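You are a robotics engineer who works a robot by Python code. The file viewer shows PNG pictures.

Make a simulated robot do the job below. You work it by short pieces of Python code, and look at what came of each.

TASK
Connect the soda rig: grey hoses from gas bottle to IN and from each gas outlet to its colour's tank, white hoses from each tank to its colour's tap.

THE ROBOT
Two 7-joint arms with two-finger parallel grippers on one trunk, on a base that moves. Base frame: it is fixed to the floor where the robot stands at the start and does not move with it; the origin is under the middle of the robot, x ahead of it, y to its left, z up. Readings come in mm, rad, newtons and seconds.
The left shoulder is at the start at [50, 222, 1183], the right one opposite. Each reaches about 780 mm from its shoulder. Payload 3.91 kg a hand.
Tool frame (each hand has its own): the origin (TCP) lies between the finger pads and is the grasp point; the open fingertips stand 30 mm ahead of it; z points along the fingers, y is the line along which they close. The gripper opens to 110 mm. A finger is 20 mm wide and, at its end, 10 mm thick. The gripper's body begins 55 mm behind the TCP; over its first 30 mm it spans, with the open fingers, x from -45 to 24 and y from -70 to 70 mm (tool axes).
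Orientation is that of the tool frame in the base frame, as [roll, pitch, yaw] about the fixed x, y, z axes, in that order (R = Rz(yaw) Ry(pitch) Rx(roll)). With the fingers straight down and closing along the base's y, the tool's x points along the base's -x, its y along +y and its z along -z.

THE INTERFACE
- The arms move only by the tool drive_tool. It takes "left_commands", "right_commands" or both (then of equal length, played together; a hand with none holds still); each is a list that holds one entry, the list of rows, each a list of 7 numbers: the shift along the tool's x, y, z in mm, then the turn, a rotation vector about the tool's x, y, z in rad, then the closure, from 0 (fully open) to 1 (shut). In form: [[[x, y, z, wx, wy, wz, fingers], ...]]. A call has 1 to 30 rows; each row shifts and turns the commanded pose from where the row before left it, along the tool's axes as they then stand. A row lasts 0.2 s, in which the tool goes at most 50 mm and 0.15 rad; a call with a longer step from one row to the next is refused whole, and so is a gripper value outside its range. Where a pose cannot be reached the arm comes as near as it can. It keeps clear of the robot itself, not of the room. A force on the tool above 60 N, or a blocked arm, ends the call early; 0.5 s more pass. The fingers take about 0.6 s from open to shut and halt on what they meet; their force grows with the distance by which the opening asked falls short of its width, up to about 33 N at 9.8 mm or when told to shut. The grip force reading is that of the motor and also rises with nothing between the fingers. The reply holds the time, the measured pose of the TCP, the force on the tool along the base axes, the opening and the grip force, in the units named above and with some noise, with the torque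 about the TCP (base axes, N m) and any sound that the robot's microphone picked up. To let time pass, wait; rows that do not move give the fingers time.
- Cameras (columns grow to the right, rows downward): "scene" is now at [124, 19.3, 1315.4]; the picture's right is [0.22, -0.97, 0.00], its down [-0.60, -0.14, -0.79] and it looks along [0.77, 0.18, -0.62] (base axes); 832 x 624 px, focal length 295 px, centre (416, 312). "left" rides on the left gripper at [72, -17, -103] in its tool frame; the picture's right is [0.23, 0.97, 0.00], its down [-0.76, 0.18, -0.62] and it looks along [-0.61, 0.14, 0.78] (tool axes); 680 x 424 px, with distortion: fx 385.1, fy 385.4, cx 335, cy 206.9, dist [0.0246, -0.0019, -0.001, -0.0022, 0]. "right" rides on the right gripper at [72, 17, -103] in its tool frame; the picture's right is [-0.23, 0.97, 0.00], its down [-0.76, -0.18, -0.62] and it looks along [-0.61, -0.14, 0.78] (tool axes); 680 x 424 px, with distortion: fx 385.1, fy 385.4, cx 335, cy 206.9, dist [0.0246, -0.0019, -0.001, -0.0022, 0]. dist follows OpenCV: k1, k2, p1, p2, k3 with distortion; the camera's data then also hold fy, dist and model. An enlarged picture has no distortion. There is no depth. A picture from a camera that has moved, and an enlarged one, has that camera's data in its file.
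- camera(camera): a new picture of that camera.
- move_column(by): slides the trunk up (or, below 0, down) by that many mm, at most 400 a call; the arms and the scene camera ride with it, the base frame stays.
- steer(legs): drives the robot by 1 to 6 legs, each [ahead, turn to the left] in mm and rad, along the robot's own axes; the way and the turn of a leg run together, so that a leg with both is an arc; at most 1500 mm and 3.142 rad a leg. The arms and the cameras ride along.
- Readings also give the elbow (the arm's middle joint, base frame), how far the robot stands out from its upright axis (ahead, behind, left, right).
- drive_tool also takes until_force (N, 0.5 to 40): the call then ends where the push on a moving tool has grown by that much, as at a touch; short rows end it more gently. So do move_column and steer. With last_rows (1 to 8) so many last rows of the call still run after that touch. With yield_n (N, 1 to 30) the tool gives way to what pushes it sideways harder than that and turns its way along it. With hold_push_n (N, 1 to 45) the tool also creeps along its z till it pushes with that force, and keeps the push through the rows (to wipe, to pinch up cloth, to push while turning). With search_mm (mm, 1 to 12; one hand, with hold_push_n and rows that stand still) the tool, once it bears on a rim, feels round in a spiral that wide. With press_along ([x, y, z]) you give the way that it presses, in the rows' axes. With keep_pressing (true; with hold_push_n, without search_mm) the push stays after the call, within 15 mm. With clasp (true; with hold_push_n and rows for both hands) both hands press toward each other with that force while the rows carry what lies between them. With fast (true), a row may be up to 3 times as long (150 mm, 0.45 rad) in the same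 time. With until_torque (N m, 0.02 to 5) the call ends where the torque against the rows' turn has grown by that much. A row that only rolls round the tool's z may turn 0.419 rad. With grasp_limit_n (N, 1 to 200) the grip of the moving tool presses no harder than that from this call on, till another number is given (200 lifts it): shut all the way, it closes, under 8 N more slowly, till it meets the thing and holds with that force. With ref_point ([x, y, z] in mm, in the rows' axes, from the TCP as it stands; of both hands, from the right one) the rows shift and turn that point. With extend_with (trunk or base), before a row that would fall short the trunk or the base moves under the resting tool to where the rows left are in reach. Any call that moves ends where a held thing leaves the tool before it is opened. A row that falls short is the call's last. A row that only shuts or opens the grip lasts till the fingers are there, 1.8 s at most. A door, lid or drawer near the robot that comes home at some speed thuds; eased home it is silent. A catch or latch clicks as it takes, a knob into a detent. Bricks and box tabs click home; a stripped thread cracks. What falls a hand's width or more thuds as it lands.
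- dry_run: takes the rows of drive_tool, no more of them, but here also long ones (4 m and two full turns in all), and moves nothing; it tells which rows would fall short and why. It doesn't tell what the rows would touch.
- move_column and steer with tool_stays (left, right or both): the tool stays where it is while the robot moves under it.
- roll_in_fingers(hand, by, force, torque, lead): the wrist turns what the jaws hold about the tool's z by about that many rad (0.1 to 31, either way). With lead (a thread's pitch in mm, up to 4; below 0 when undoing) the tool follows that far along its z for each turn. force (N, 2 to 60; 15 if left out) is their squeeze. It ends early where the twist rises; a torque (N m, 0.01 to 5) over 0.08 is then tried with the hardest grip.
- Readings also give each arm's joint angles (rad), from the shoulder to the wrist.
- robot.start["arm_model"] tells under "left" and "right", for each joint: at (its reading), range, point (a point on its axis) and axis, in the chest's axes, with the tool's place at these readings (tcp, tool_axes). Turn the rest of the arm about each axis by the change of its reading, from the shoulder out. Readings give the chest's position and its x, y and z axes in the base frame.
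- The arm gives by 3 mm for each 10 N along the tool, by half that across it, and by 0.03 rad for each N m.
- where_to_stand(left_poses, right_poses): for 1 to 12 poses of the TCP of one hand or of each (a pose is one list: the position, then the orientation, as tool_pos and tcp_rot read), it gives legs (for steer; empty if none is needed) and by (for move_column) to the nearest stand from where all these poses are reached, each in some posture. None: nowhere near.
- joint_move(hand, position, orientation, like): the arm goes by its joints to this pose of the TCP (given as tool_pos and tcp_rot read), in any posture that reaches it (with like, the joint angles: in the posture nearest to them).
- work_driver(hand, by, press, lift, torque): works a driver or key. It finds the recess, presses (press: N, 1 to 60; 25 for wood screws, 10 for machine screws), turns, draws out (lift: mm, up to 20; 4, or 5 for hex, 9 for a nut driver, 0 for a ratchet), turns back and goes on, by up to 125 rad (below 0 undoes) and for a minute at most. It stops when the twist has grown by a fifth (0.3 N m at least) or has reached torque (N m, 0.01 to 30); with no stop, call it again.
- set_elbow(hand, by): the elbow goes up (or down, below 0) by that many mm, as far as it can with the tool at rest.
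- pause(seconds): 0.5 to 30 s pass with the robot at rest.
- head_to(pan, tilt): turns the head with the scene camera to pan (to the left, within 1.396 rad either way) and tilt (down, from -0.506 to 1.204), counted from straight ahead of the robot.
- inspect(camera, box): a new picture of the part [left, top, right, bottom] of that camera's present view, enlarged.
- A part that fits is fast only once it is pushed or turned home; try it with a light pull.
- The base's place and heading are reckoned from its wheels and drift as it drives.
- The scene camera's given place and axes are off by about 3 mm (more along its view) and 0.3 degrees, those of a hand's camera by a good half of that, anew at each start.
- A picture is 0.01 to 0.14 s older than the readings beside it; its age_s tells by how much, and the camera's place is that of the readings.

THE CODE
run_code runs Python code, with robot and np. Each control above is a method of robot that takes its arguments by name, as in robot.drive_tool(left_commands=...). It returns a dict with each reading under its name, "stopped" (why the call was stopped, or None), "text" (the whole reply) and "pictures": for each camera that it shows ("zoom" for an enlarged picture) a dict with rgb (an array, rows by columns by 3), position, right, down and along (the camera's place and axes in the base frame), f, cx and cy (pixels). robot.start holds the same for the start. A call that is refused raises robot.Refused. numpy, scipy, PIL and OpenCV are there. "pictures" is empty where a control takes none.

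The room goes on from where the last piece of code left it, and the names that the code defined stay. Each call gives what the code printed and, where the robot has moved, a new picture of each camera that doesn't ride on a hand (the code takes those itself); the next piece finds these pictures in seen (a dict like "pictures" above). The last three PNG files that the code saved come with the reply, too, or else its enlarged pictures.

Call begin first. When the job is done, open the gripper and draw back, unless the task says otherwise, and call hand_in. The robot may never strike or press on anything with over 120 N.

Request:
begin()

```text
The code runs in /workdir/runs/start0.
clock: 0.0
left_tool_pos: [380.7, 268.5, 1160.5]
left_tcp_rot: [-3.14, -0.001, -3.14]
left_ft_force: [0.8, 0.0, -0.4]
left_ft_torque: [0.01, 0.02, 0.0]
left_finger_gap: 110.4
left_grasp_force: 0.0
left_joint angles: [-0.37, 2.33, 0.597, 1.901, -0.878, 1.44, -2.491]
left_elbow: [142.8, 428.5, 1374.5]
right_tool_pos: [388.0, -113.2, 1127.1]
right_tcp_rot: [3.141, 0.0, 3.139]
right_ft_force: [-0.2, 0.9, -0.5]
right_ft_torque: [-0.02, -0.01, -0.01]
right_finger_gap: 110.2
right_grasp_force: 0.0
right_joint angles: [1.73, 0.602, -1.311, 1.876, -1.332, 1.861, -1.813]
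right_elbow: [302.2, -374.3, 1227.9]
trunk travel left (down, up): [-425.0, 57.0]
robot x, y, heading: [-1.4, 4.8, -0.005]
stands out: [432.0, 293.0, 505.0, 439.0]
chest position: [-0.7, 0.1, 1182.7]
chest axes: [[1.0, 0.0, 0.0], [0.0, 1.0, 0.0], [0.0, 0.0, 1.0]]
head pan, tilt: [0.225, 0.667]
at 0 s; pictures: scene
```

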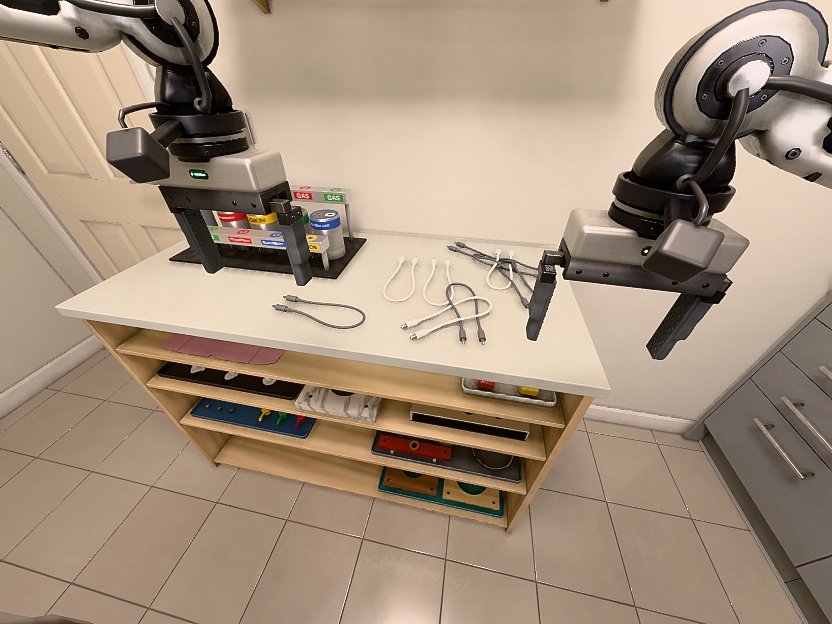

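```python
import json
print({k:(v if k not in('pictures','text') else None) for k,v in robot.start.items()})
r=robot.inspect(camera='scene',box=[160,160,380,300])
r=robot.inspect(camera='scene',box=[360,220,560,360])
print(r['text']); print({k:v for k,v in r['pictures']['zoom'].items() if k!='rgb'})
```

```text
{'stopped': None, 'text': None, 'clock': 0.0, 'left_tool_pos': [380.7, 268.5, 1160.5], 'left_tcp_rot': [-3.14, -0.001, -3.14], 'left_ft_force': [0.8, 0.0, -0.4], 'left_ft_torque': [0.01, 0.02, 0.0], 'left_finger_gap': 110.4, 'left_grasp_force': 0.0, 'left_joint angles': [-0.37, 2.33, 0.597, 1.901, -0.878, 1.44, -2.491], 'left_elbow': [142.8, 428.5, 1374.5], 'right_tool_pos': [388.0, -113.2, 1127.1], 'right_tcp_rot': [3.141, 0.0, 3.139], 'right_ft_force': [-0.2, 0.9, -0.5], 'right_ft_torque': [-0.02, -0.01, -0.01], 'right_finger_gap': 110.2, 'right_grasp_force': 0.0, 'right_joint angles': [1.73, 0.602, -1.311, 1.876, -1.332, 1.861, -1.813], 'right_elbow': [302.2, -374.3, 1227.9], 'trunk travel left (down, up)': [-425.0, 57.0], 'robot x, y, heading': [-1.4, 4.8, -0.005], 'stands out': [432.0, 293.0, 505.0, 439.0], 'chest position': [-0.7, 0.1, 1182.7], 'chest axes': [[1.0, 0.0, 0.0], [0.0, 1.0, 0.0], [0.0, 0.0, 1.0]], 'head pan, tilt': [0.225, 0.667], 'pictures': None, 'arm_model': {'left': {'at': [-0.37018, 2.33019, 0.59743, 1.90049, -0.87773, 1.43937, -2.49006], 'range': [[-1.15192, 2.96706], [-0.40143, 2.56563], [-2.56563, 2.56563], [0.03491, 2.51327], [-2.86234, 2.86234], [-2.00713, 2.00713], [-3.00197, 3.00197]], 'point': [[50.0, 157.8, 0.0], [50.0, 222.2, 0.0], [72.2, 287.0, 57.3], [142.5, 430.3, 192.6], [225.8, 386.1, 193.2], [380.2, 268.4, 167.6], [380.2, 268.4, 112.6]], 'axis': [[0.0, -1.0, 0.0], [0.9322, 0.0, -0.3618], [-0.2491, -0.7253, -0.6418], [0.3075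, 0.5692, -0.7626], [-0.7882, 0.6013, 0.1309], [0.6065, 0.7951, 0.0002], [-0.0002, -0.0001, 1.0]], 'slides': [False, False, False, False, False, False, False], 'tcp': [380.2, 268.4, -22.4], 'tool_axes': [[-1.0, 0.0001, -0.0002], [0.0001, 1.0, 0.0001], [0.0002, 0.0001, -1.0]]}, 'right': {'at': [1.7291, 0.60196, -1.30987, 1.87658, -1.33169, 1.86104, -1.81305], 'range': [[-1.15192, 2.96706], [-0.40143, 2.56563], [-2.56563, 2.56563], [0.03491, 2.51327], [-2.86234, 2.86234], [-2.00713, 2.00713], [-3.00197, 3.00197]], 'point': [[50.0, -157.8, 0.0], [50.0, -222.2, 0.0], [122.7, -272.8, 11.6], [302.2, -374.8, 45.5], [342.1, -295.2, 76.4], [387.4, -113.1, 132.4], [387.4, -113.1, 77.4]], 'axis': [[0.0, -1.0, 0.0], [0.1576, 0.0, -0.9875], [0.8139, -0.5663, 0.1299], [-0.2965, -0.2126, 0.9311], [0.2315, 0.9299, 0.286], [-0.9704, 0.2414, 0.0006], [-0.0006, -0.0001, -1.0]], 'slides': [False, False, False, False, False, False, False], 'tcp': [387.3, -113.1, -57.6], 'tool_axes': [[-1.0, 0.0015, 0.0006], [0.0015, 1.0, -0.0001], [-0.0006, -0.0001, -1.0]]}}}
4.16 times; it has an f, cx and cy of its own
{'position': array([ 124. ,   19.3, 1315.4]), 'right': array([ 0.2238, -0.9746,  0.    ]), 'down': array([-0.6032, -0.1385, -0.7855]), 'along': array([ 0.7655,  0.1758, -0.6189]), 'f': 1226.3, 'cx': 233.0, 'cy': 403.5, 'age_s': 0.032}
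at 0 s; pictures: 002_zoom.png, 003_zoom.png
```

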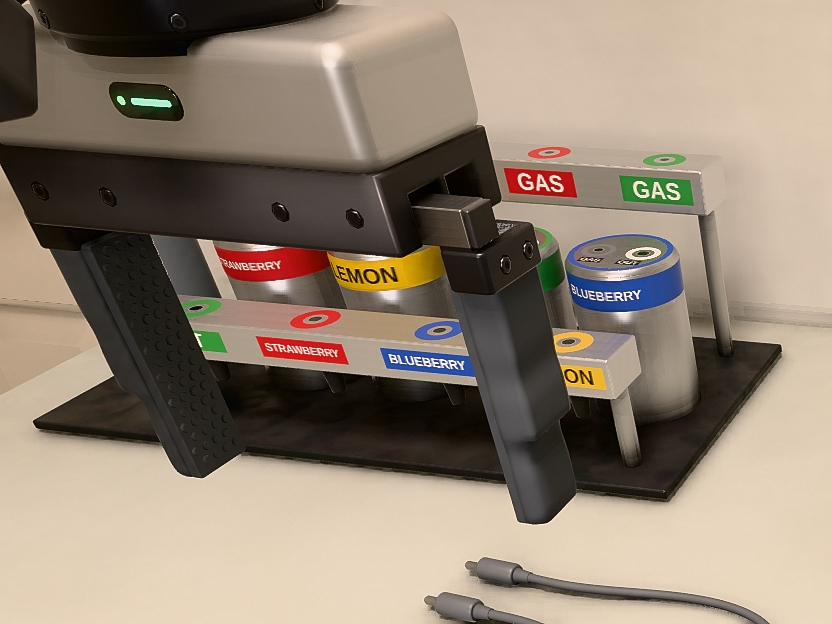

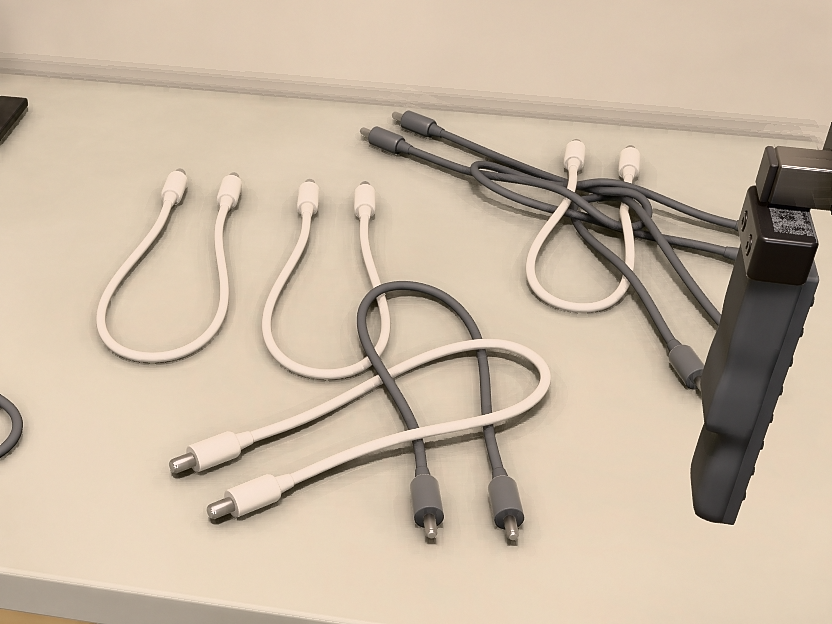

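```python
import numpy as np, cv2
from PIL import Image
from scipy.spatial.transform import Rotation as Rot
def save(p,name):
    Image.fromarray(p['rgb'] if isinstance(p,dict) else p).save(name)
def cam(c,name=None):
    r=robot.camera(camera=c); p=r['pictures'][c]
    if name: save(p,name)
    return p
pl=cam('left','l.png'); pr=cam('right','r.png')
print({k:v for k,v in pl.items() if k!='rgb'})
print(robot.camera(camera='left').keys())
```

```text
{'position': array([ 308.9,  249.4, 1264.6]), 'right': array([-2.272e-01,  9.739e-01, -5.000e-04]), 'down': array([0.7616, 0.1779, 0.6232]), 'along': array([ 0.607 ,  0.1412, -0.7821]), 'f': 385.1, 'cx': 335.0, 'cy': 206.9, 'fy': 385.4, 'dist': array([ 0.0246, -0.0019, -0.001 , -0.0022,  0.    ]), 'model': 'radial', 'age_s': 0.045}
dict_keys(['stopped', 'text', 'taken', 'pictures'])
at 0 s; pictures: l.png, r.png
```

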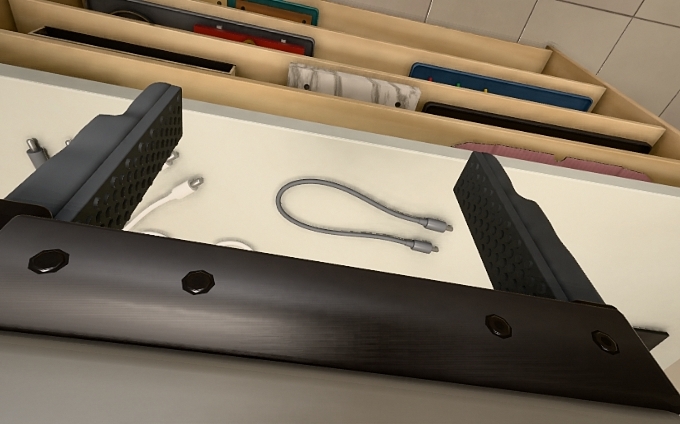

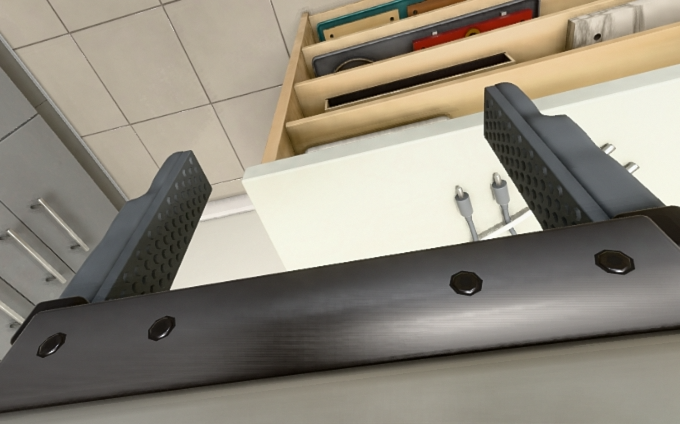

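```python
def ray(p,u,v):
    if 'dist' in p and p['dist'] is not None and np.any(p['dist']):
        K=np.array([[p['f'],0,p['cx']],[0,p.get('fy',p['f']),p['cy']],[0,0,1]])
        x,y=cv2.undistortPoints(np.array([[[u,v]]],float),K,np.array(p['dist'],float))[0,0]
    else:
        x=(u-p['cx'])/p['f']; y=(v-p['cy'])/p.get('fy',p['f'])
    d=np.array(p['along'])+x*np.array(p['right'])+y*np.array(p['down'])
    return np.array(p['position'],float), d/np.linalg.norm(d)
def onz(p,u,v,z):
    o,d=ray(p,u,v); return o+d*(z-o[2])/d[2]
def tri(*obs):
    A=np.zeros((3,3));b=np.zeros(3);rs=[]
    for p,u,v in obs:
        o,d=ray(p,u,v); M=np.eye(3)-np.outer(d,d); A+=M;b+=M@o; rs.append((o,M))
    X=np.linalg.solve(A,b)
    return X,[round(float(np.linalg.norm(M@(X-o))),1) for o,M in rs]
def proj(p,X):
    d=np.array(X,float)-p['position']
    c=np.array([d@p['right'],d@p['down'],d@p['along']])
    K=np.array([[p['f'],0,p['cx']],[0,p.get('fy',p['f']),p['cy']],[0,0,1]])
    dist=np.array(p['dist'],float) if 'dist' in p else np.zeros(5)
    return cv2.projectPoints(c.reshape(1,1,3),np.zeros(3),np.zeros(3),K,dist)[0].ravel()
np.set_printoptions(precision=1,suppress=True)
ps=robot.start['pictures']['scene']
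print(tri((ps,283,297),(pl,451,228)))
print(tri((ps,272,306),(pl,437,249)))
print(tri((ps,464,343),(pr,497,176)))
print(tri((ps,610,390),(pr,243,180)))
for uv in [(55,306),(610,390),(169,260),(336,279),(367,238),(557,246),(402,258),(448,245),(450,244)]:
    print(uv,onz(ps,*uv,850))
```

```text
(array([583.4, 445.6, 923.7]), [11.4, 11.4])
(array([590.3, 453.8, 918.4]), [19.6, 19.6])
(array([580.3,  20.8, 881.8]), [0.1, 0.1])
(array([ 531.2, -252.8,  868.2]), [0.5, 0.5])
(55, 306) [ 512.8 1078.4  850. ]
(610, 390) [ 548.  -263.4  850. ]
(169, 260) [ 787.1 1004.5  850. ]
(336, 279) [800.9 418.8 850. ]
(367, 238) [1094.8  430.4  850. ]
(557, 246) [1182.4 -253.1  850. ]
(402, 258) [971.8 261.7 850. ]
(448, 245) [1103.6  126.6  850. ]
(450, 244) [1113.3  120.7  850. ]
at 0 s; pictures: none, as the robot has not moved
```

```python
print(tri((ps,272,306),(pl,451,228)))
print(tri((ps,283,297),(pl,437,249)))
for uv in [(55,306),(610,390),(169,260),(336,279),(367,238),(557,246),(402,258),(448,245),(450,244),(540,310)]:
    print(uv,onz(ps,*uv,872))
```

```text
(array([584.2, 464.8, 904.3]), [4.0, 4.0])
(array([623.7, 462.3, 903.1]), [3.7, 3.7])
(55, 306) [ 494.5 1028.4  872. ]
(610, 390) [ 528. -250.  872.]
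(169, 260) [755.7 957.9 872. ]
(336, 279) [768.9 399.9 872. ]
(367, 238) [1048.9  411.   872. ]
(557, 246) [1132.4 -240.2  872. ]
(402, 258) [931.8 250.3 872. ]
(448, 245) [1057.2  121.5  872. ]
(450, 244) [1066.5  115.9  872. ]
(540, 310) [ 748.2 -149.2  872. ]
at 0 s; pictures: none, as the robot has not moved
```

```python
import time
S=dict(robot.start)
G={'left':0.0,'right':0.0}
def upd(r):
    for k,v in r.items():
        if k not in('pictures',): S[k]=v
    if r.get('stopped'): print('STOPPED:',r['stopped'])
    return r
def pose(h):
    return np.array(S[h+'_tool_pos'],float), Rot.from_euler('xyz',S[h+'_tcp_rot']).as_matrix()
def rpy(R): return Rot.from_matrix(R).as_euler('xyz').tolist()
def mkrows(p0,R0,p1,R1,g,n=None,step=40,astep=0.12):
    rv=Rot.from_matrix(R0.T@R1).as_rotvec()
    if n is None: n=max(1,int(np.ceil(max(np.linalg.norm(p1-p0)/step,np.linalg.norm(rv)/astep))))
    rows=[];R=R0.copy();dR=Rot.from_rotvec(rv/n).as_matrix()
    for i in range(n):
        rows.append([*(R.T@((p1-p0)/n)).tolist(),*(rv/n).tolist(),float(g)]); R=R@dR
    return rows
def nrows(p0,R0,p1,R1,step=40,astep=0.12):
    rv=Rot.from_matrix(R0.T@R1).as_rotvec()
    return max(1,int(np.ceil(max(np.linalg.norm(p1-p0)/step,np.linalg.norm(rv)/astep))))
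def st(h):
    p,R=pose(h)
    print(h,'p',p,'z',np.round(R[:,2],2).tolist(),'x',np.round(R[:,0],2).tolist(),'F',S[h+'_ft_force'],'gap',S[h+'_finger_gap'],'gf',S[h+'_grasp_force'],'q',np.round(S[h+'_joint angles'],2).tolist())
def go(h,p1=None,R1=None,g=None,step=40,astep=0.12,quiet=False,**kw):
    p0,R0=pose(h)
    p1=p0 if p1 is None else np.array(p1,float); R1=R0 if R1 is None else R1
    if g is not None: G[h]=g
    rows=mkrows(p0,R0,p1,R1,G[h],step=step,astep=astep)
    for i in range(0,len(rows),30):
        r=upd(robot.drive_tool(**{h+'_commands':[rows[i:i+30]]},**kw))
        if r['stopped']: break
    p,R=pose(h); e=np.linalg.norm(p-p1); ea=np.linalg.norm(Rot.from_matrix(R.T@R1).as_rotvec())
    if not quiet or e>3 or ea>0.03: print('err %.1f %.3f'%(e,ea),end=' '); st(h)
    return r
RD=np.array([[-1,0,0],[0,1,0],[0,0,-1.]])
def Rz(a): return Rot.from_euler('z',a,degrees=True).as_matrix()
def Ry(a): return Rot.from_euler('y',a,degrees=True).as_matrix()
def Rx(a): return Rot.from_euler('x',a,degrees=True).as_matrix()
r=go('left',[250,560,1200],RD)
print(r['text'])
r=upd(robot.head_to(pan=0.6,tilt=0.45))
r=robot.inspect(camera='scene',box=[280,220,500,385])
```

```text
err 70.7 0.004 left p [ 279.8  496.3 1192.6] z [-0.0, -0.0, -1.0] x [-1.0, 0.0, 0.0] F [0.4, -0.4, 0.9] gap 110.4 gf 0.0 q [0.63, 1.84, -0.16, 1.73, -1.25, 2.0, -3.02]
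clock: 2.0
left_tool_pos: [279.8, 496.3, 1192.6]
left_tcp_rot: [-3.138, -0.001, 3.141]
left_ft_force: [0.4, -0.4, 0.9]
left_ft_torque: [0.0, 0.01, 0.02]
left_finger_gap: 110.4
left_grasp_force: 0.0
left_joint angles: [0.632, 1.84, -0.161, 1.731, -1.25, 2.002, -3.018]
left_elbow: [21.8, 511.3, 1256.1]
left hand out of reach, approached as far as the arm can: row 8 (row 8: joint 6, 7 at its end (1 is at the shoulder); short by 35.0 mm and 0.0 rad)
right_tool_pos: [388.1, -113.6, 1126.9]
right_tcp_rot: [3.141, -0.002, 3.139]
right_ft_force: [0.4, -0.3, 0.0]
right_ft_torque: [0.01, -0.02, 0.01]
right_finger_gap: 110.2
right_grasp_force: 0.0
right_joint angles: [1.728, 0.602, -1.311, 1.878, -1.332, 1.861, -1.813]
right_elbow: [304.4, -375.4, 1229.4]
left joints allow a turn about the tool's z of: [0.0, -6.283]
trunk travel left (down, up): [-425.0, 57.0]
robot x, y, heading: [-1.4, 4.8, -0.005]
stands out: [433.0, 293.0, 568.0, 439.0]
chest position: [-0.6, -0.2, 1183.1]
chest axes: [[1.0, -0.0001, -0.0001], [0.0001, 1.0, 0.0003], [0.0001, -0.0003, 1.0]]
head pan, tilt: [0.225, 0.667]
at 3 s; pictures: scene, 009_zoom.png
```

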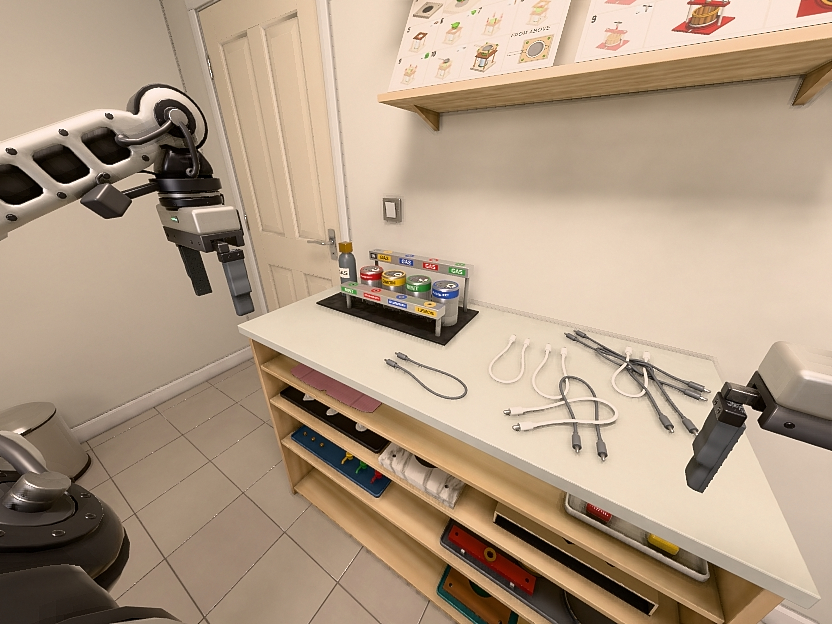

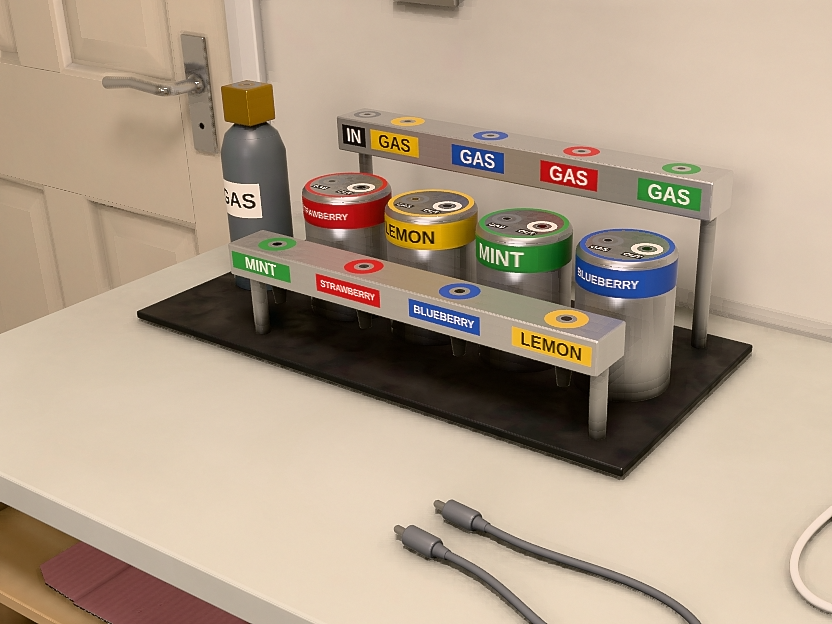

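```python
def zoom(box,c='scene',name=None):
    p=robot.inspect(camera=c,box=[float(b) for b in box])['pictures']['zoom']
    if name: save(p,name)
    return p
zrig0=zoom([305,225,485,360])
sc1=cam('scene')
r=upd(robot.head_to(pan=0.0,tilt=1.2))
print(r['text'][-300:])
sd=cam('scene','down.png')
pl=cam('left','l.png')
r=upd(robot.head_to(pan=0.1,tilt=0.55))
```

```text
813]
right_elbow: [304.4, -375.4, 1229.4]
trunk travel left (down, up): [-425.0, 57.0]
robot x, y, heading: [-1.4, 4.8, -0.005]
stands out: [432.0, 293.0, 568.0, 439.0]
chest position: [-0.7, 0.1, 1183.1]
chest axes: [[1.0, 0.0, 0.0], [0.0, 1.0, 0.0], [0.0, 0.0, 1.0]]
head pan, tilt: [-0.002, 1.199]
at 6 s; pictures: scene, down.png, l.png
```

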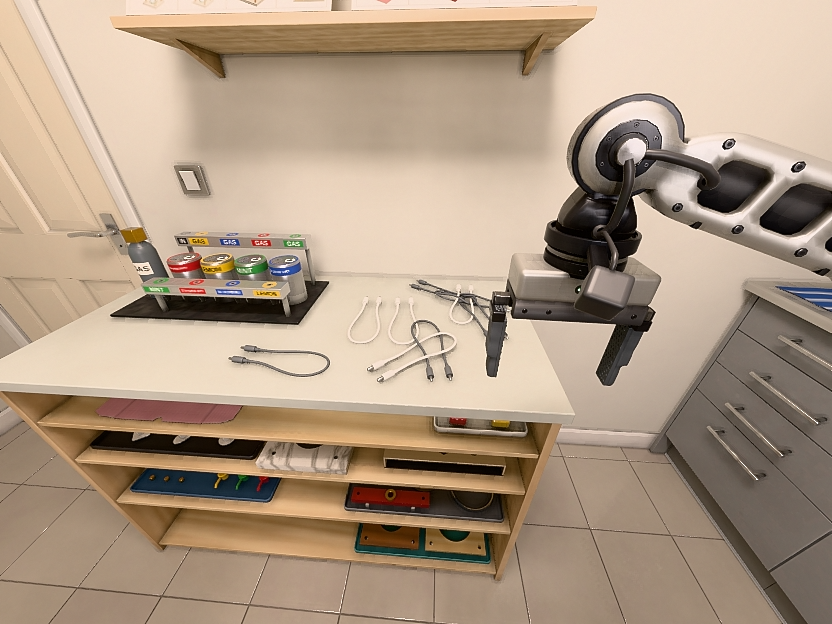

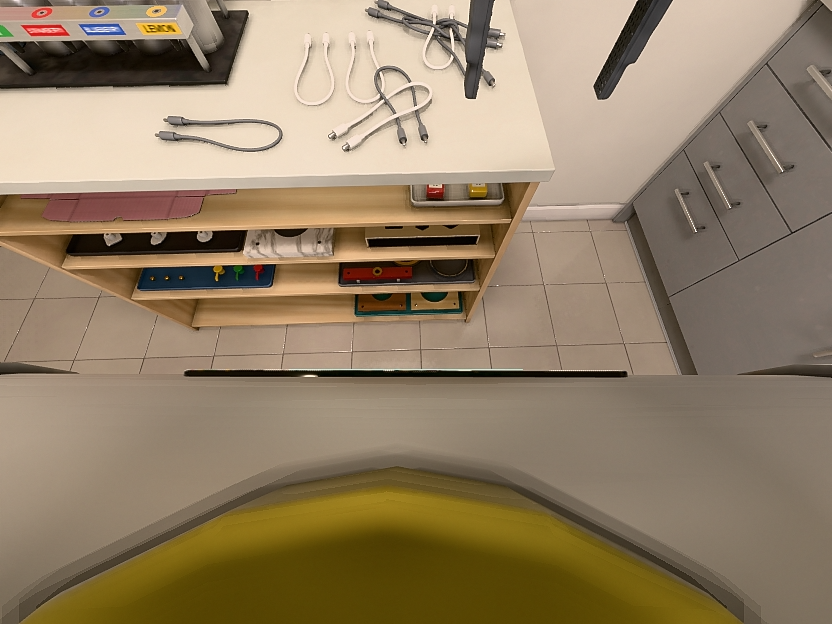

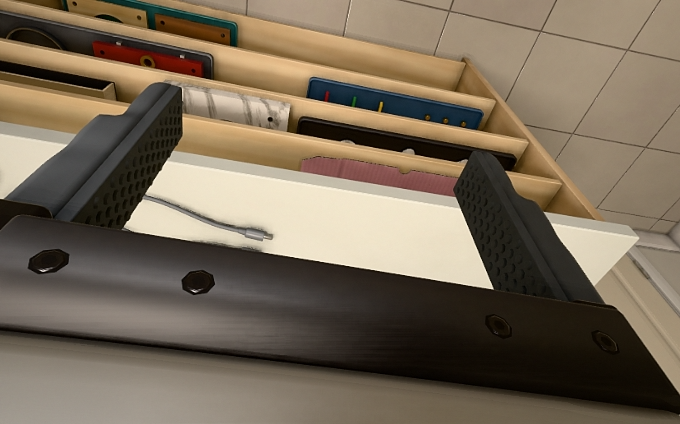

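```python
sc2=seen['scene']
print('corner L',tri((sc1,239,325),(pl,637,237)))
print('tip',tri((sc2,229,359),(pl,273,236)))
print('cab foot',onz(sd,193,329,0),onz(sd,467,321,0),onz(sc2,161,550,0),onz(sc2,499,579,0))
print('wall foot',onz(sd,600,218,0))
AM=robot.start['arm_model']
def fk(h,q):
    m=AM[h]; R=np.eye(3); t=np.zeros(3); P=[];A=[]
    for i in range(7):
        a=np.array(m['axis'][i]);a=a/np.linalg.norm(a);pt=np.array(m['point'][i])
        P.append(R@pt+t);A.append(R@a)
        Ri=Rot.from_rotvec(a*(q[i]-m['at'][i])).as_matrix()
        t=R@(pt-Ri@pt)+t; R=R@Ri
    return R@np.array(m['tcp'])+t, R@np.array(m['tool_axes']).T, np.array(P),np.array(A)
for h in('left','right'):
    p,R,P,A=fk(h,S[h+'_joint angles']); print(p+S['chest position'],S[h+'_tool_pos']); print(P+S['chest position'])
    print(np.linalg.norm(np.diff(P,axis=0),axis=1), np.linalg.norm(P[5]-P[3]),np.linalg.norm(P[3]-P[1]))
```

```text
corner L (array([481.8, 987.4, 887.4]), [0.8, 0.8])
tip (array([594.9, 478.7, 890.4]), [0.7, 0.7])
cab foot [ 512.6 1013.9    0. ] [ 550.1 -234.8    0. ] [503.7 999.4  -0. ] [ 545.4 -238.7    0. ]
wall foot [1129.9 -978.3    0. ]
[ 279.9  496.4 1192.4] [279.5, 496.6, 1192.7]
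[[  49.3  157.9 1183.1]
 [  49.3  222.3 1183.1]
 [  35.3  308.4 1202.3]
 [  20.3  510.  1256.4]
 [ 103.2  518.6 1300.6]
 [ 279.7  496.3 1382.4]
 [ 279.8  496.3 1327.4]]
[ 64.4  89.3 209.2  94.3 195.8  55. ] 288.6831432973284 298.2575745087513
[ 386.3 -113.1 1124.7] [388.0, -113.2, 1127.1]
[[  49.3 -157.7 1183.1]
 [  49.3 -222.1 1183.1]
 [ 122.  -272.7 1194.6]
 [ 301.6 -374.7 1228.3]
 [ 341.4 -295.  1259. ]
 [ 386.6 -112.8 1314.7]
 [ 386.5 -112.9 1259.7]]
[ 64.4  89.3 209.2  94.2 195.8  55. ] 288.6131319798231 298.26473135620114
at 6 s; pictures: none, as the robot has not moved
```

```python
for uv in [(229,82),(248,10)]: print(onz(sd,*uv,886))
for uv in [(110,315),(298,321),(329,281)]: print(onz(sc2,*uv,886))
r=go('left',[300,420,1180],Rz(100)@RD)
r=go('left',[300,420,1180],Rz(210)@RD)
pl=cam('left','l.png')
print(S['stands out'])
```

```text
[754.8 382.4 886. ]
[1018.7  397.9  886. ]
[741.7 936.  886. ]
[765.4 396.5 886. ]
[1018.   400.9  886. ]
err 3.5 0.007 left p [ 297.4  418.9 1178. ] z [0.01, 0.0, -1.0] x [0.17, -0.98, -0.0] F [-0.1, 0.0, -0.7] gap 110.4 gf 0.1 q [0.3, 2.3, -0.19, 1.93, -0.86, 1.49, -1.25]
err 1.7 0.006 left p [ 301.7  420.4 1180.1] z [-0.01, -0.0, -1.0] x [0.87, 0.5, -0.01] F [0.1, -0.5, 0.6] gap 110.4 gf 0.0 q [0.27, 2.32, -0.18, 1.9, -0.84, 1.49, 0.65]
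[432.0, 293.0, 508.0, 439.0]
at 13 s; pictures: scene, l.png
```

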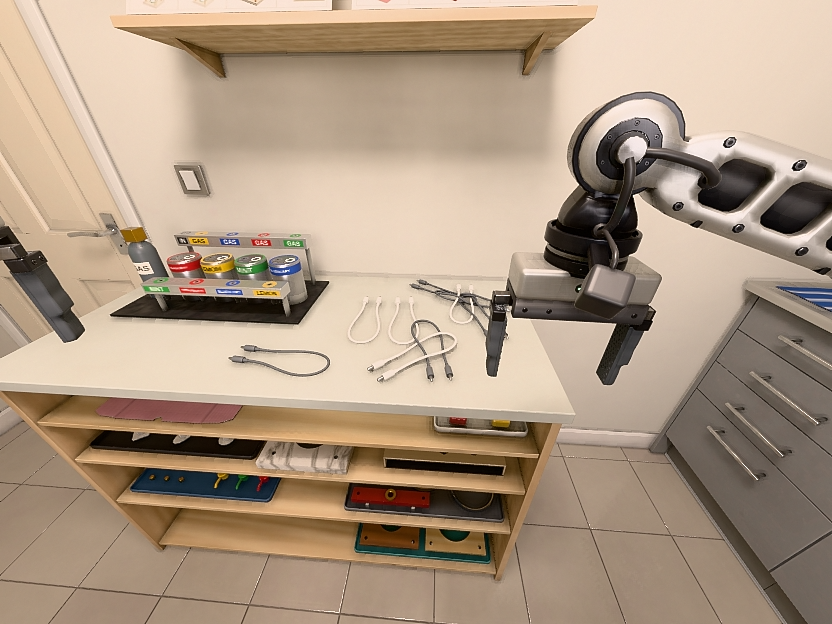

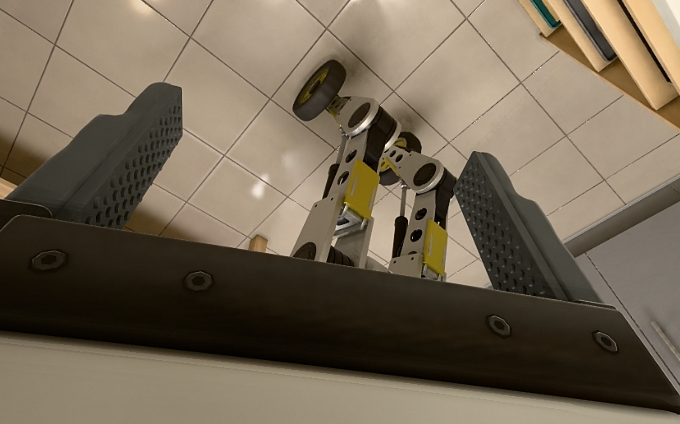

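```python
from scipy.optimize import least_squares
_ax={h:np.array(AM[h]['axis'])/np.linalg.norm(AM[h]['axis'],axis=1)[:,None] for h in AM}
_pt={h:np.array(AM[h]['point']) for h in AM}
def _rot(a,t):
    K=np.array([[0,-a[2],a[1]],[a[2],0,-a[0]],[-a[1],a[0],0]]); return np.eye(3)+np.sin(t)*K+(1-np.cos(t))*K@K
def fk(h,q):
    m=AM[h]; R=np.eye(3); t=np.zeros(3); P=np.zeros((7,3));A=np.zeros((7,3))
    for i in range(7):
        a=_ax[h][i];pt=_pt[h][i]
        P[i]=R@pt+t;A[i]=R@a
        Ri=_rot(a,q[i]-m['at'][i])
        t=R@(pt-Ri@pt)+t; R=R@Ri
    return R@np.array(m['tcp'])+t, R@np.array(m['tool_axes']).T, P,A
LO=np.array(AM['left']['range'])[:,0];HI=np.array(AM['left']['range'])[:,1]
def chest(): return np.array(S['chest position'],float),np.array(S['chest axes'],float).T
def ik1(h,p,R,q0,it=80,mid=0.05):
    q=np.clip(np.array(q0,float),LO+.02,HI-.02)
    for k in range(it):
        pp,RR,P,A=fk(h,q)
        e=np.r_[(p-pp)/300,Rot.from_matrix(R@RR.T).as_rotvec()]
        J=np.vstack([np.cross(A,pp-P).T/300,A.T])
        Jp=J.T@np.linalg.inv(J@J.T+1e-3*np.eye(6))
        g=np.zeros(7)
        if k<it-15:
            dl=np.maximum(0,0.45-(q-LO));dh=np.maximum(0,0.45-(HI-q)); g=(dl-dh)*mid*6
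        dq=Jp@e+(np.eye(7)-np.linalg.pinv(J)@J)@g
        n=np.abs(dq).max()
        if n>0.4:dq*=0.4/n
        q=np.clip(q+dq,LO+.02,HI-.02)
        if n<1e-4: break
    pp,RR,P,A=fk(h,q)
    return q,np.linalg.norm(pp-p),np.linalg.norm(Rot.from_matrix(R@RR.T).as_rotvec()),P
rng=np.random.default_rng(0)
def iks(h,p,R,ch=None,n=20,q0=None):
    c,C=ch if ch is not None else chest()
    pl_=C.T@(np.array(p,float)-c);Rl=C.T@R; out=[]
    for k in range(n):
        qs=(q0 if q0 is not None else S[h+'_joint angles']) if k==0 else rng.uniform(LO+.3,HI-.3)
        q,e,ea,P=ik1(h,pl_,Rl,qs)
        if e<2 and ea<0.01:
            out.append(dict(q=q,m=float(np.minimum(q-LO,HI-q).min()),el=C@P[3]+c,k=k))
    return out
r=go('left',[120,520,1000],Rz(200)@RD)
r=go('right',[120,-520,1000],Rz(100)@RD)
print(S['stands out'])
```

```text
err 5.2 0.006 left p [121.7 518.4 995.3] z [0.0, 0.01, -1.0] x [0.94, 0.34, 0.0] F [-0.1, -0.5, -0.2] gap 110.4 gf 0.0 q [0.87, 2.45, -1.39, 2.19, -1.27, 1.03, 0.05]
err 269.1 0.930 right p [ 264.8 -304.  1069.1] z [0.0, 0.0, -1.0] x [-0.69, -0.73, -0.0] F [0.4, 0.5, -0.4] gap 110.2 gf 0.0 q [1.64, 1.52, -1.3, 2.43, -1.31, 1.78, -3.02]
[323.0, 293.0, 589.0, 581.0]
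at 17 s; pictures: scene
```

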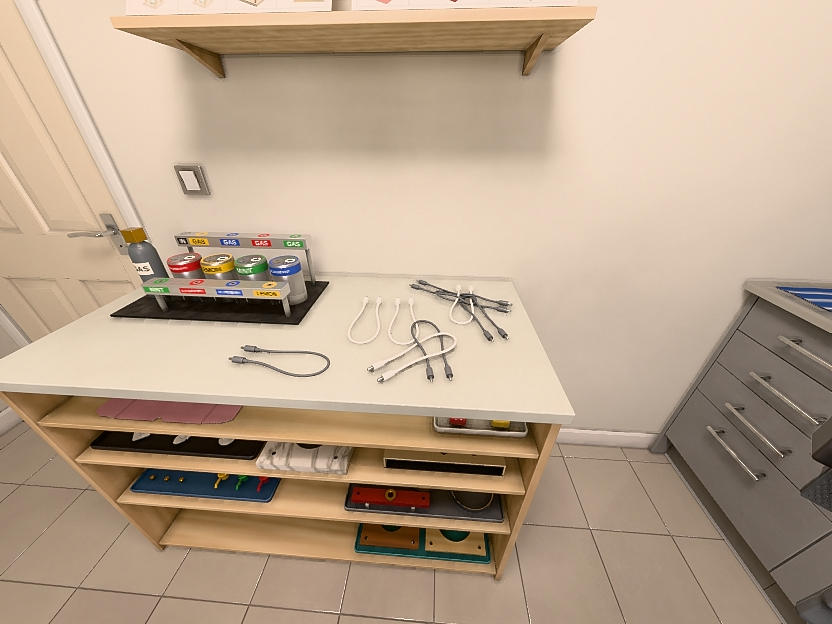

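```python
r=go('right',[230,-400,1050],Rz(-60)@RD)
r=go('right',[120,-520,1000],Rz(-200)@RD)
print(S['stands out'],S['chest position'],S['trunk travel left (down, up)'])
zh=zoom([335,265,525,400],name='hoses.png')
```

```text
err 0.8 0.005 right p [ 229.9 -399.3 1049.6] z [0.0, 0.0, -1.0] x [-0.5, 0.87, 0.0] F [-0.4, -0.5, -0.2] gap 110.2 gf 0.0 q [1.54, 1.92, -1.3, 2.36, -1.39, 1.74, -1.63]
err 2.5 0.005 right p [ 119.5 -522.2  999. ] z [-0.0, 0.0, -1.0] x [0.94, -0.34, -0.0] F [-0.1, 0.0, 0.0] gap 110.2 gf 0.0 q [1.52, 2.4, -1.55, 2.17, -1.54, 1.54, 0.12]
[293.0, 293.0, 588.0, 591.0] [-0.1, 0.7, 1187.9] [-426.0, 57.0]
at 25 s; pictures: scene, hoses.png
```

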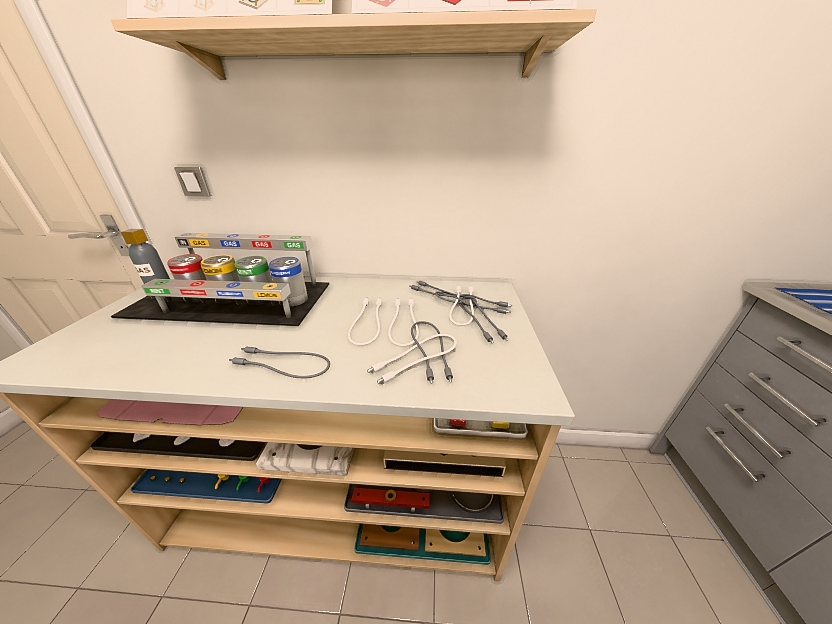

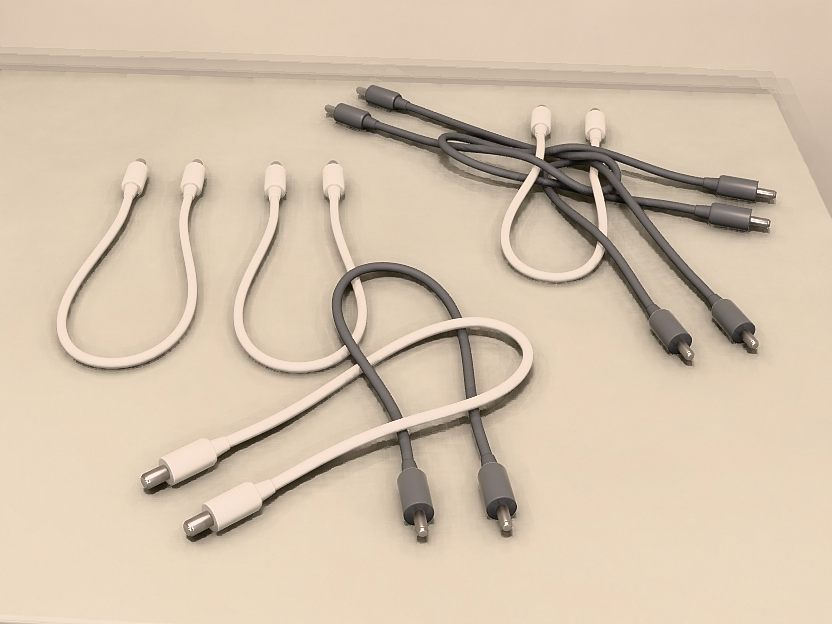

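```python
pknee=pl
r=go('left',[120,520,950],Rot.from_euler('x',-10,degrees=True).as_matrix()@Rz(270-5)@RD)
pl=cam('left','l.png')
print(onz(pknee,318,90,100))
```

```text
err 6.1 0.005 left p [116.4 521.8 954.6] z [0.0, -0.18, -0.98] x [0.08, 0.98, -0.18] F [-0.4, 0.6, -0.1] gap 110.4 gf 0.0 q [0.73, 2.34, -1.5, 2.04, -1.03, 0.92, 0.95]
[-25.1 182.2 100. ]
at 28 s; pictures: scene, l.png
```

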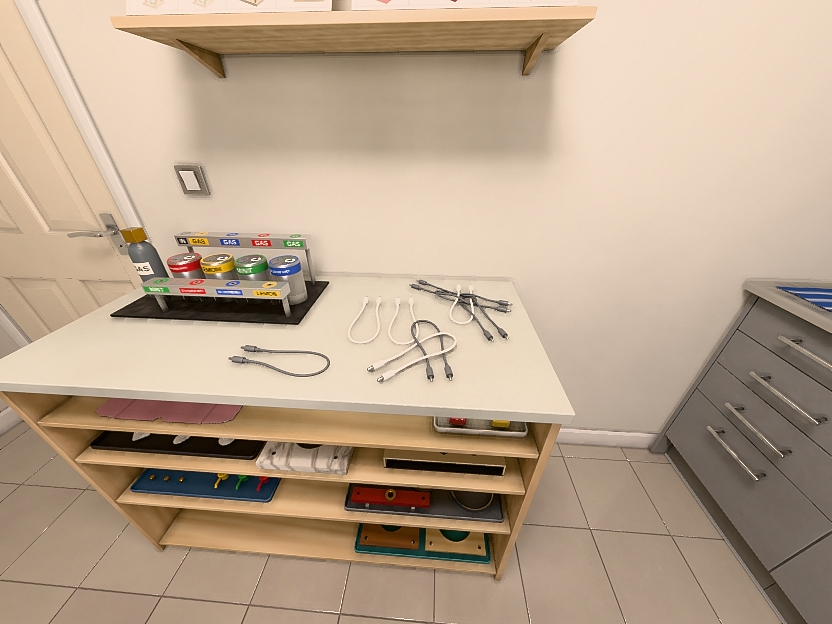

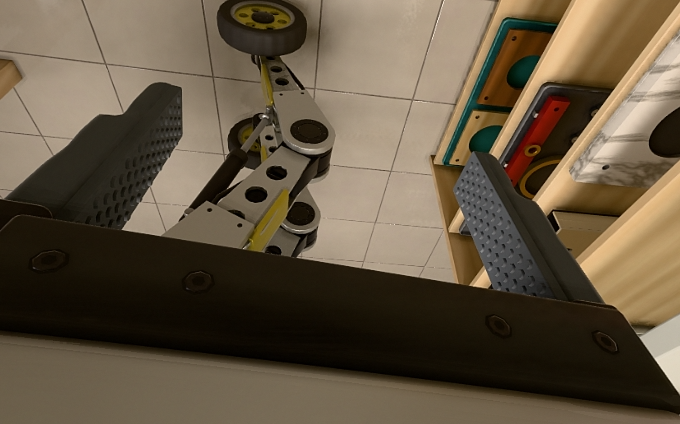

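```python
K_,e=tri((pknee,359,114),(pl,309,131)); print('knee',K_,e)
o,d=ray(pl,335,135); print(o+d*(K_[1]-o[1])/d[1])
print('wheel',tri((pknee,316,86),(pl,262,15)))
def Rins(yaw,tilt=45):
    # fingers lean 'tilt' deg from vertical, heading 'yaw'; camera side up
    t=np.radians(tilt); z=np.array([np.sin(t),0,-np.cos(t)]); x=np.array([np.cos(t),0,np.sin(t)])
    return Rz(yaw)@np.c_[x,np.cross(z,x),z]
def Rpick(yaw,tilt=45):
    return Rins(yaw,tilt)@np.diag([-1,-1,1.])
for h,s in(('left',1),('right',-1)):
    r=go(h,[300,s*420,1130],Rins(0,20))
    r=go(h,[420,s*330,1200],Rins(0,45))
print(S['stands out'])
```

```text
knee [112.3 163.6 464.7] [3.2, 3.2]
[158.5 163.6 469.9]
wheel (array([-30.9, 186.9,  73.4]), [3.2, 3.2])
err 2.5 0.007 left p [ 299.9  417.9 1131.4] z [0.34, -0.0, -0.94] x [0.94, -0.0, 0.34] F [0.4, 0.2, -0.5] gap 110.4 gf 0.0 q [0.81, 2.13, -0.58, 2.21, -1.18, 1.24, 0.28]
err 5.0 0.011 left p [ 424.9  329.2 1199.9] z [0.7, 0.01, -0.71] x [0.71, 0.0, 0.7] F [-0.7, -0.4, 1.3] gap 110.4 gf 0.0 q [0.15, 2.05, 0.2, 2.19, -1.51, 0.97, 0.8]
err 4.2 0.011 right p [ 304.1 -421.1 1130.1] z [0.34, -0.01, -0.94] x [0.94, -0.0, 0.34] F [-0.3, 0.3, 0.2] gap 110.2 gf 0.0 q [1.58, 1.82, -1.08, 2.2, -1.42, 1.65, 0.41]
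err 5.2 0.008 right p [ 416.2 -331.3 1196.7] z [0.71, 0.01, -0.71] x [0.71, -0.0, 0.71] F [-0.7, -0.1, 1.1] gap 110.2 gf 0.1 q [1.58, 1.44, -0.99, 2.22, -1.75, 1.48, 0.76]
[451.0, 293.0, 559.0, 581.0]
at 36 s; pictures: scene
```

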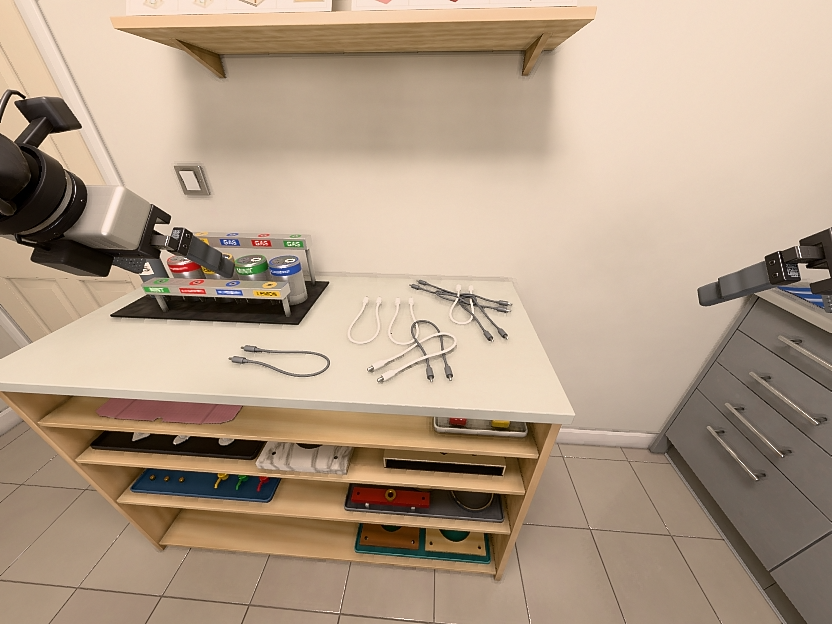

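```python
def wrap(a): return (a+np.pi)%(2*np.pi)-np.pi
def steer(legs,**kw):
    r=upd(robot.steer(legs=[[float(a),float(b)] for a,b in legs],**kw)); print('base',S['robot x, y, heading'],'chest',S['chest position']); return r
r=steer([[0,1.4],[645,0],[0,-1.36]])
r=upd(robot.head_to(pan=0.0,tilt=0.5))
print(r['text'])
```

```text
base [125.2, 616.6, 0.031] chest [121.7, 617.1, 1184.3]
clock: 47.0
left_tool_pos: [539.3, 957.4, 1199.9]
left_tcp_rot: [-3.139, -0.785, 0.015]
left_ft_force: [-1.1, -0.4, -0.2]
left_ft_torque: [0.0, 0.02, -0.01]
left_finger_gap: 110.4
left_grasp_force: 0.1
left_joint angles: [0.171, 2.04, 0.182, 2.197, -1.517, 0.963, 0.794]
left_elbow: [158.7, 1103.7, 1322.1]
right_tool_pos: [547.3, 296.6, 1197.2]
right_tcp_rot: [-3.133, -0.788, 0.019]
right_ft_force: [0.1, -0.2, 0.2]
right_ft_torque: [-0.03, 0.0, 0.01]
right_finger_gap: 110.2
right_grasp_force: 0.1
right_joint angles: [1.581, 1.442, -0.983, 2.222, -1.751, 1.473, 0.761]
right_elbow: [238.3, 105.5, 1196.5]
trunk travel left (down, up): [-426.0, 57.0]
robot x, y, heading: [125.2, 616.5, 0.031]
stands out: [451.0, 293.0, 560.0, 580.0]
chest position: [121.8, 616.9, 1184.3]
chest axes: [[0.9998, 0.0223, 0.0], [-0.0223, 0.9998, 0.0], [0.0, 0.0, 1.0]]
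head pan, tilt: [0.002, 0.497]
at 47 s; pictures: scene
```

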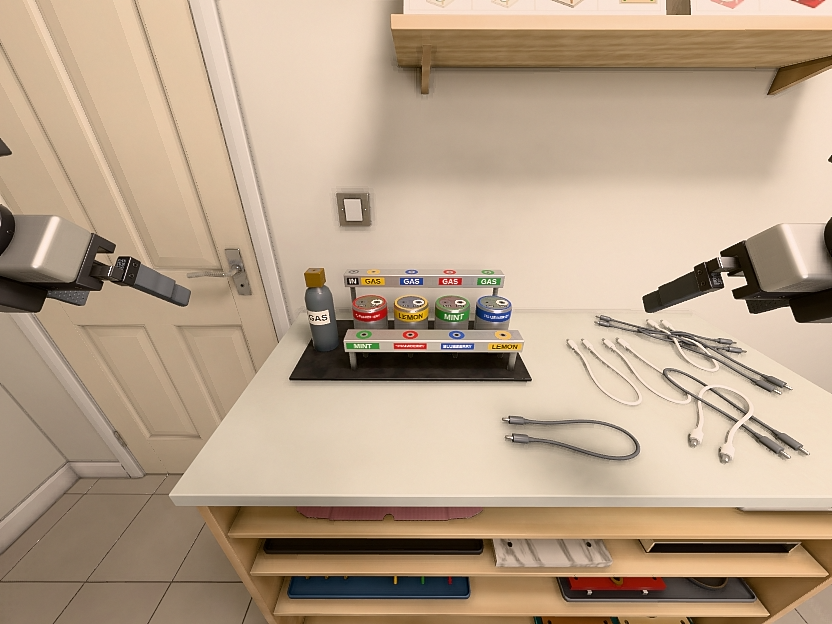

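```python
zA=zoom([290,255,430,360],name='a.png')
zB=zoom([390,255,530,360],name='b.png')
r=go('left',[790,720,1250],Rins(-5,60))
r=upd(robot.pause(seconds=0.5))
pl=cam('left','l.png')
```

```text
err 63.7 0.051 left p [ 745.5  764.5 1240.4] z [0.84, -0.05, -0.54] x [0.54, -0.04, 0.84] F [-0.3, 0.3, 0.5] gap 110.4 gf 0.0 q [-1.16, 2.56, 1.5, 1.53, -2.04, 1.12, 1.0]
at 50 s; pictures: scene, a.png, b.png, l.png
```

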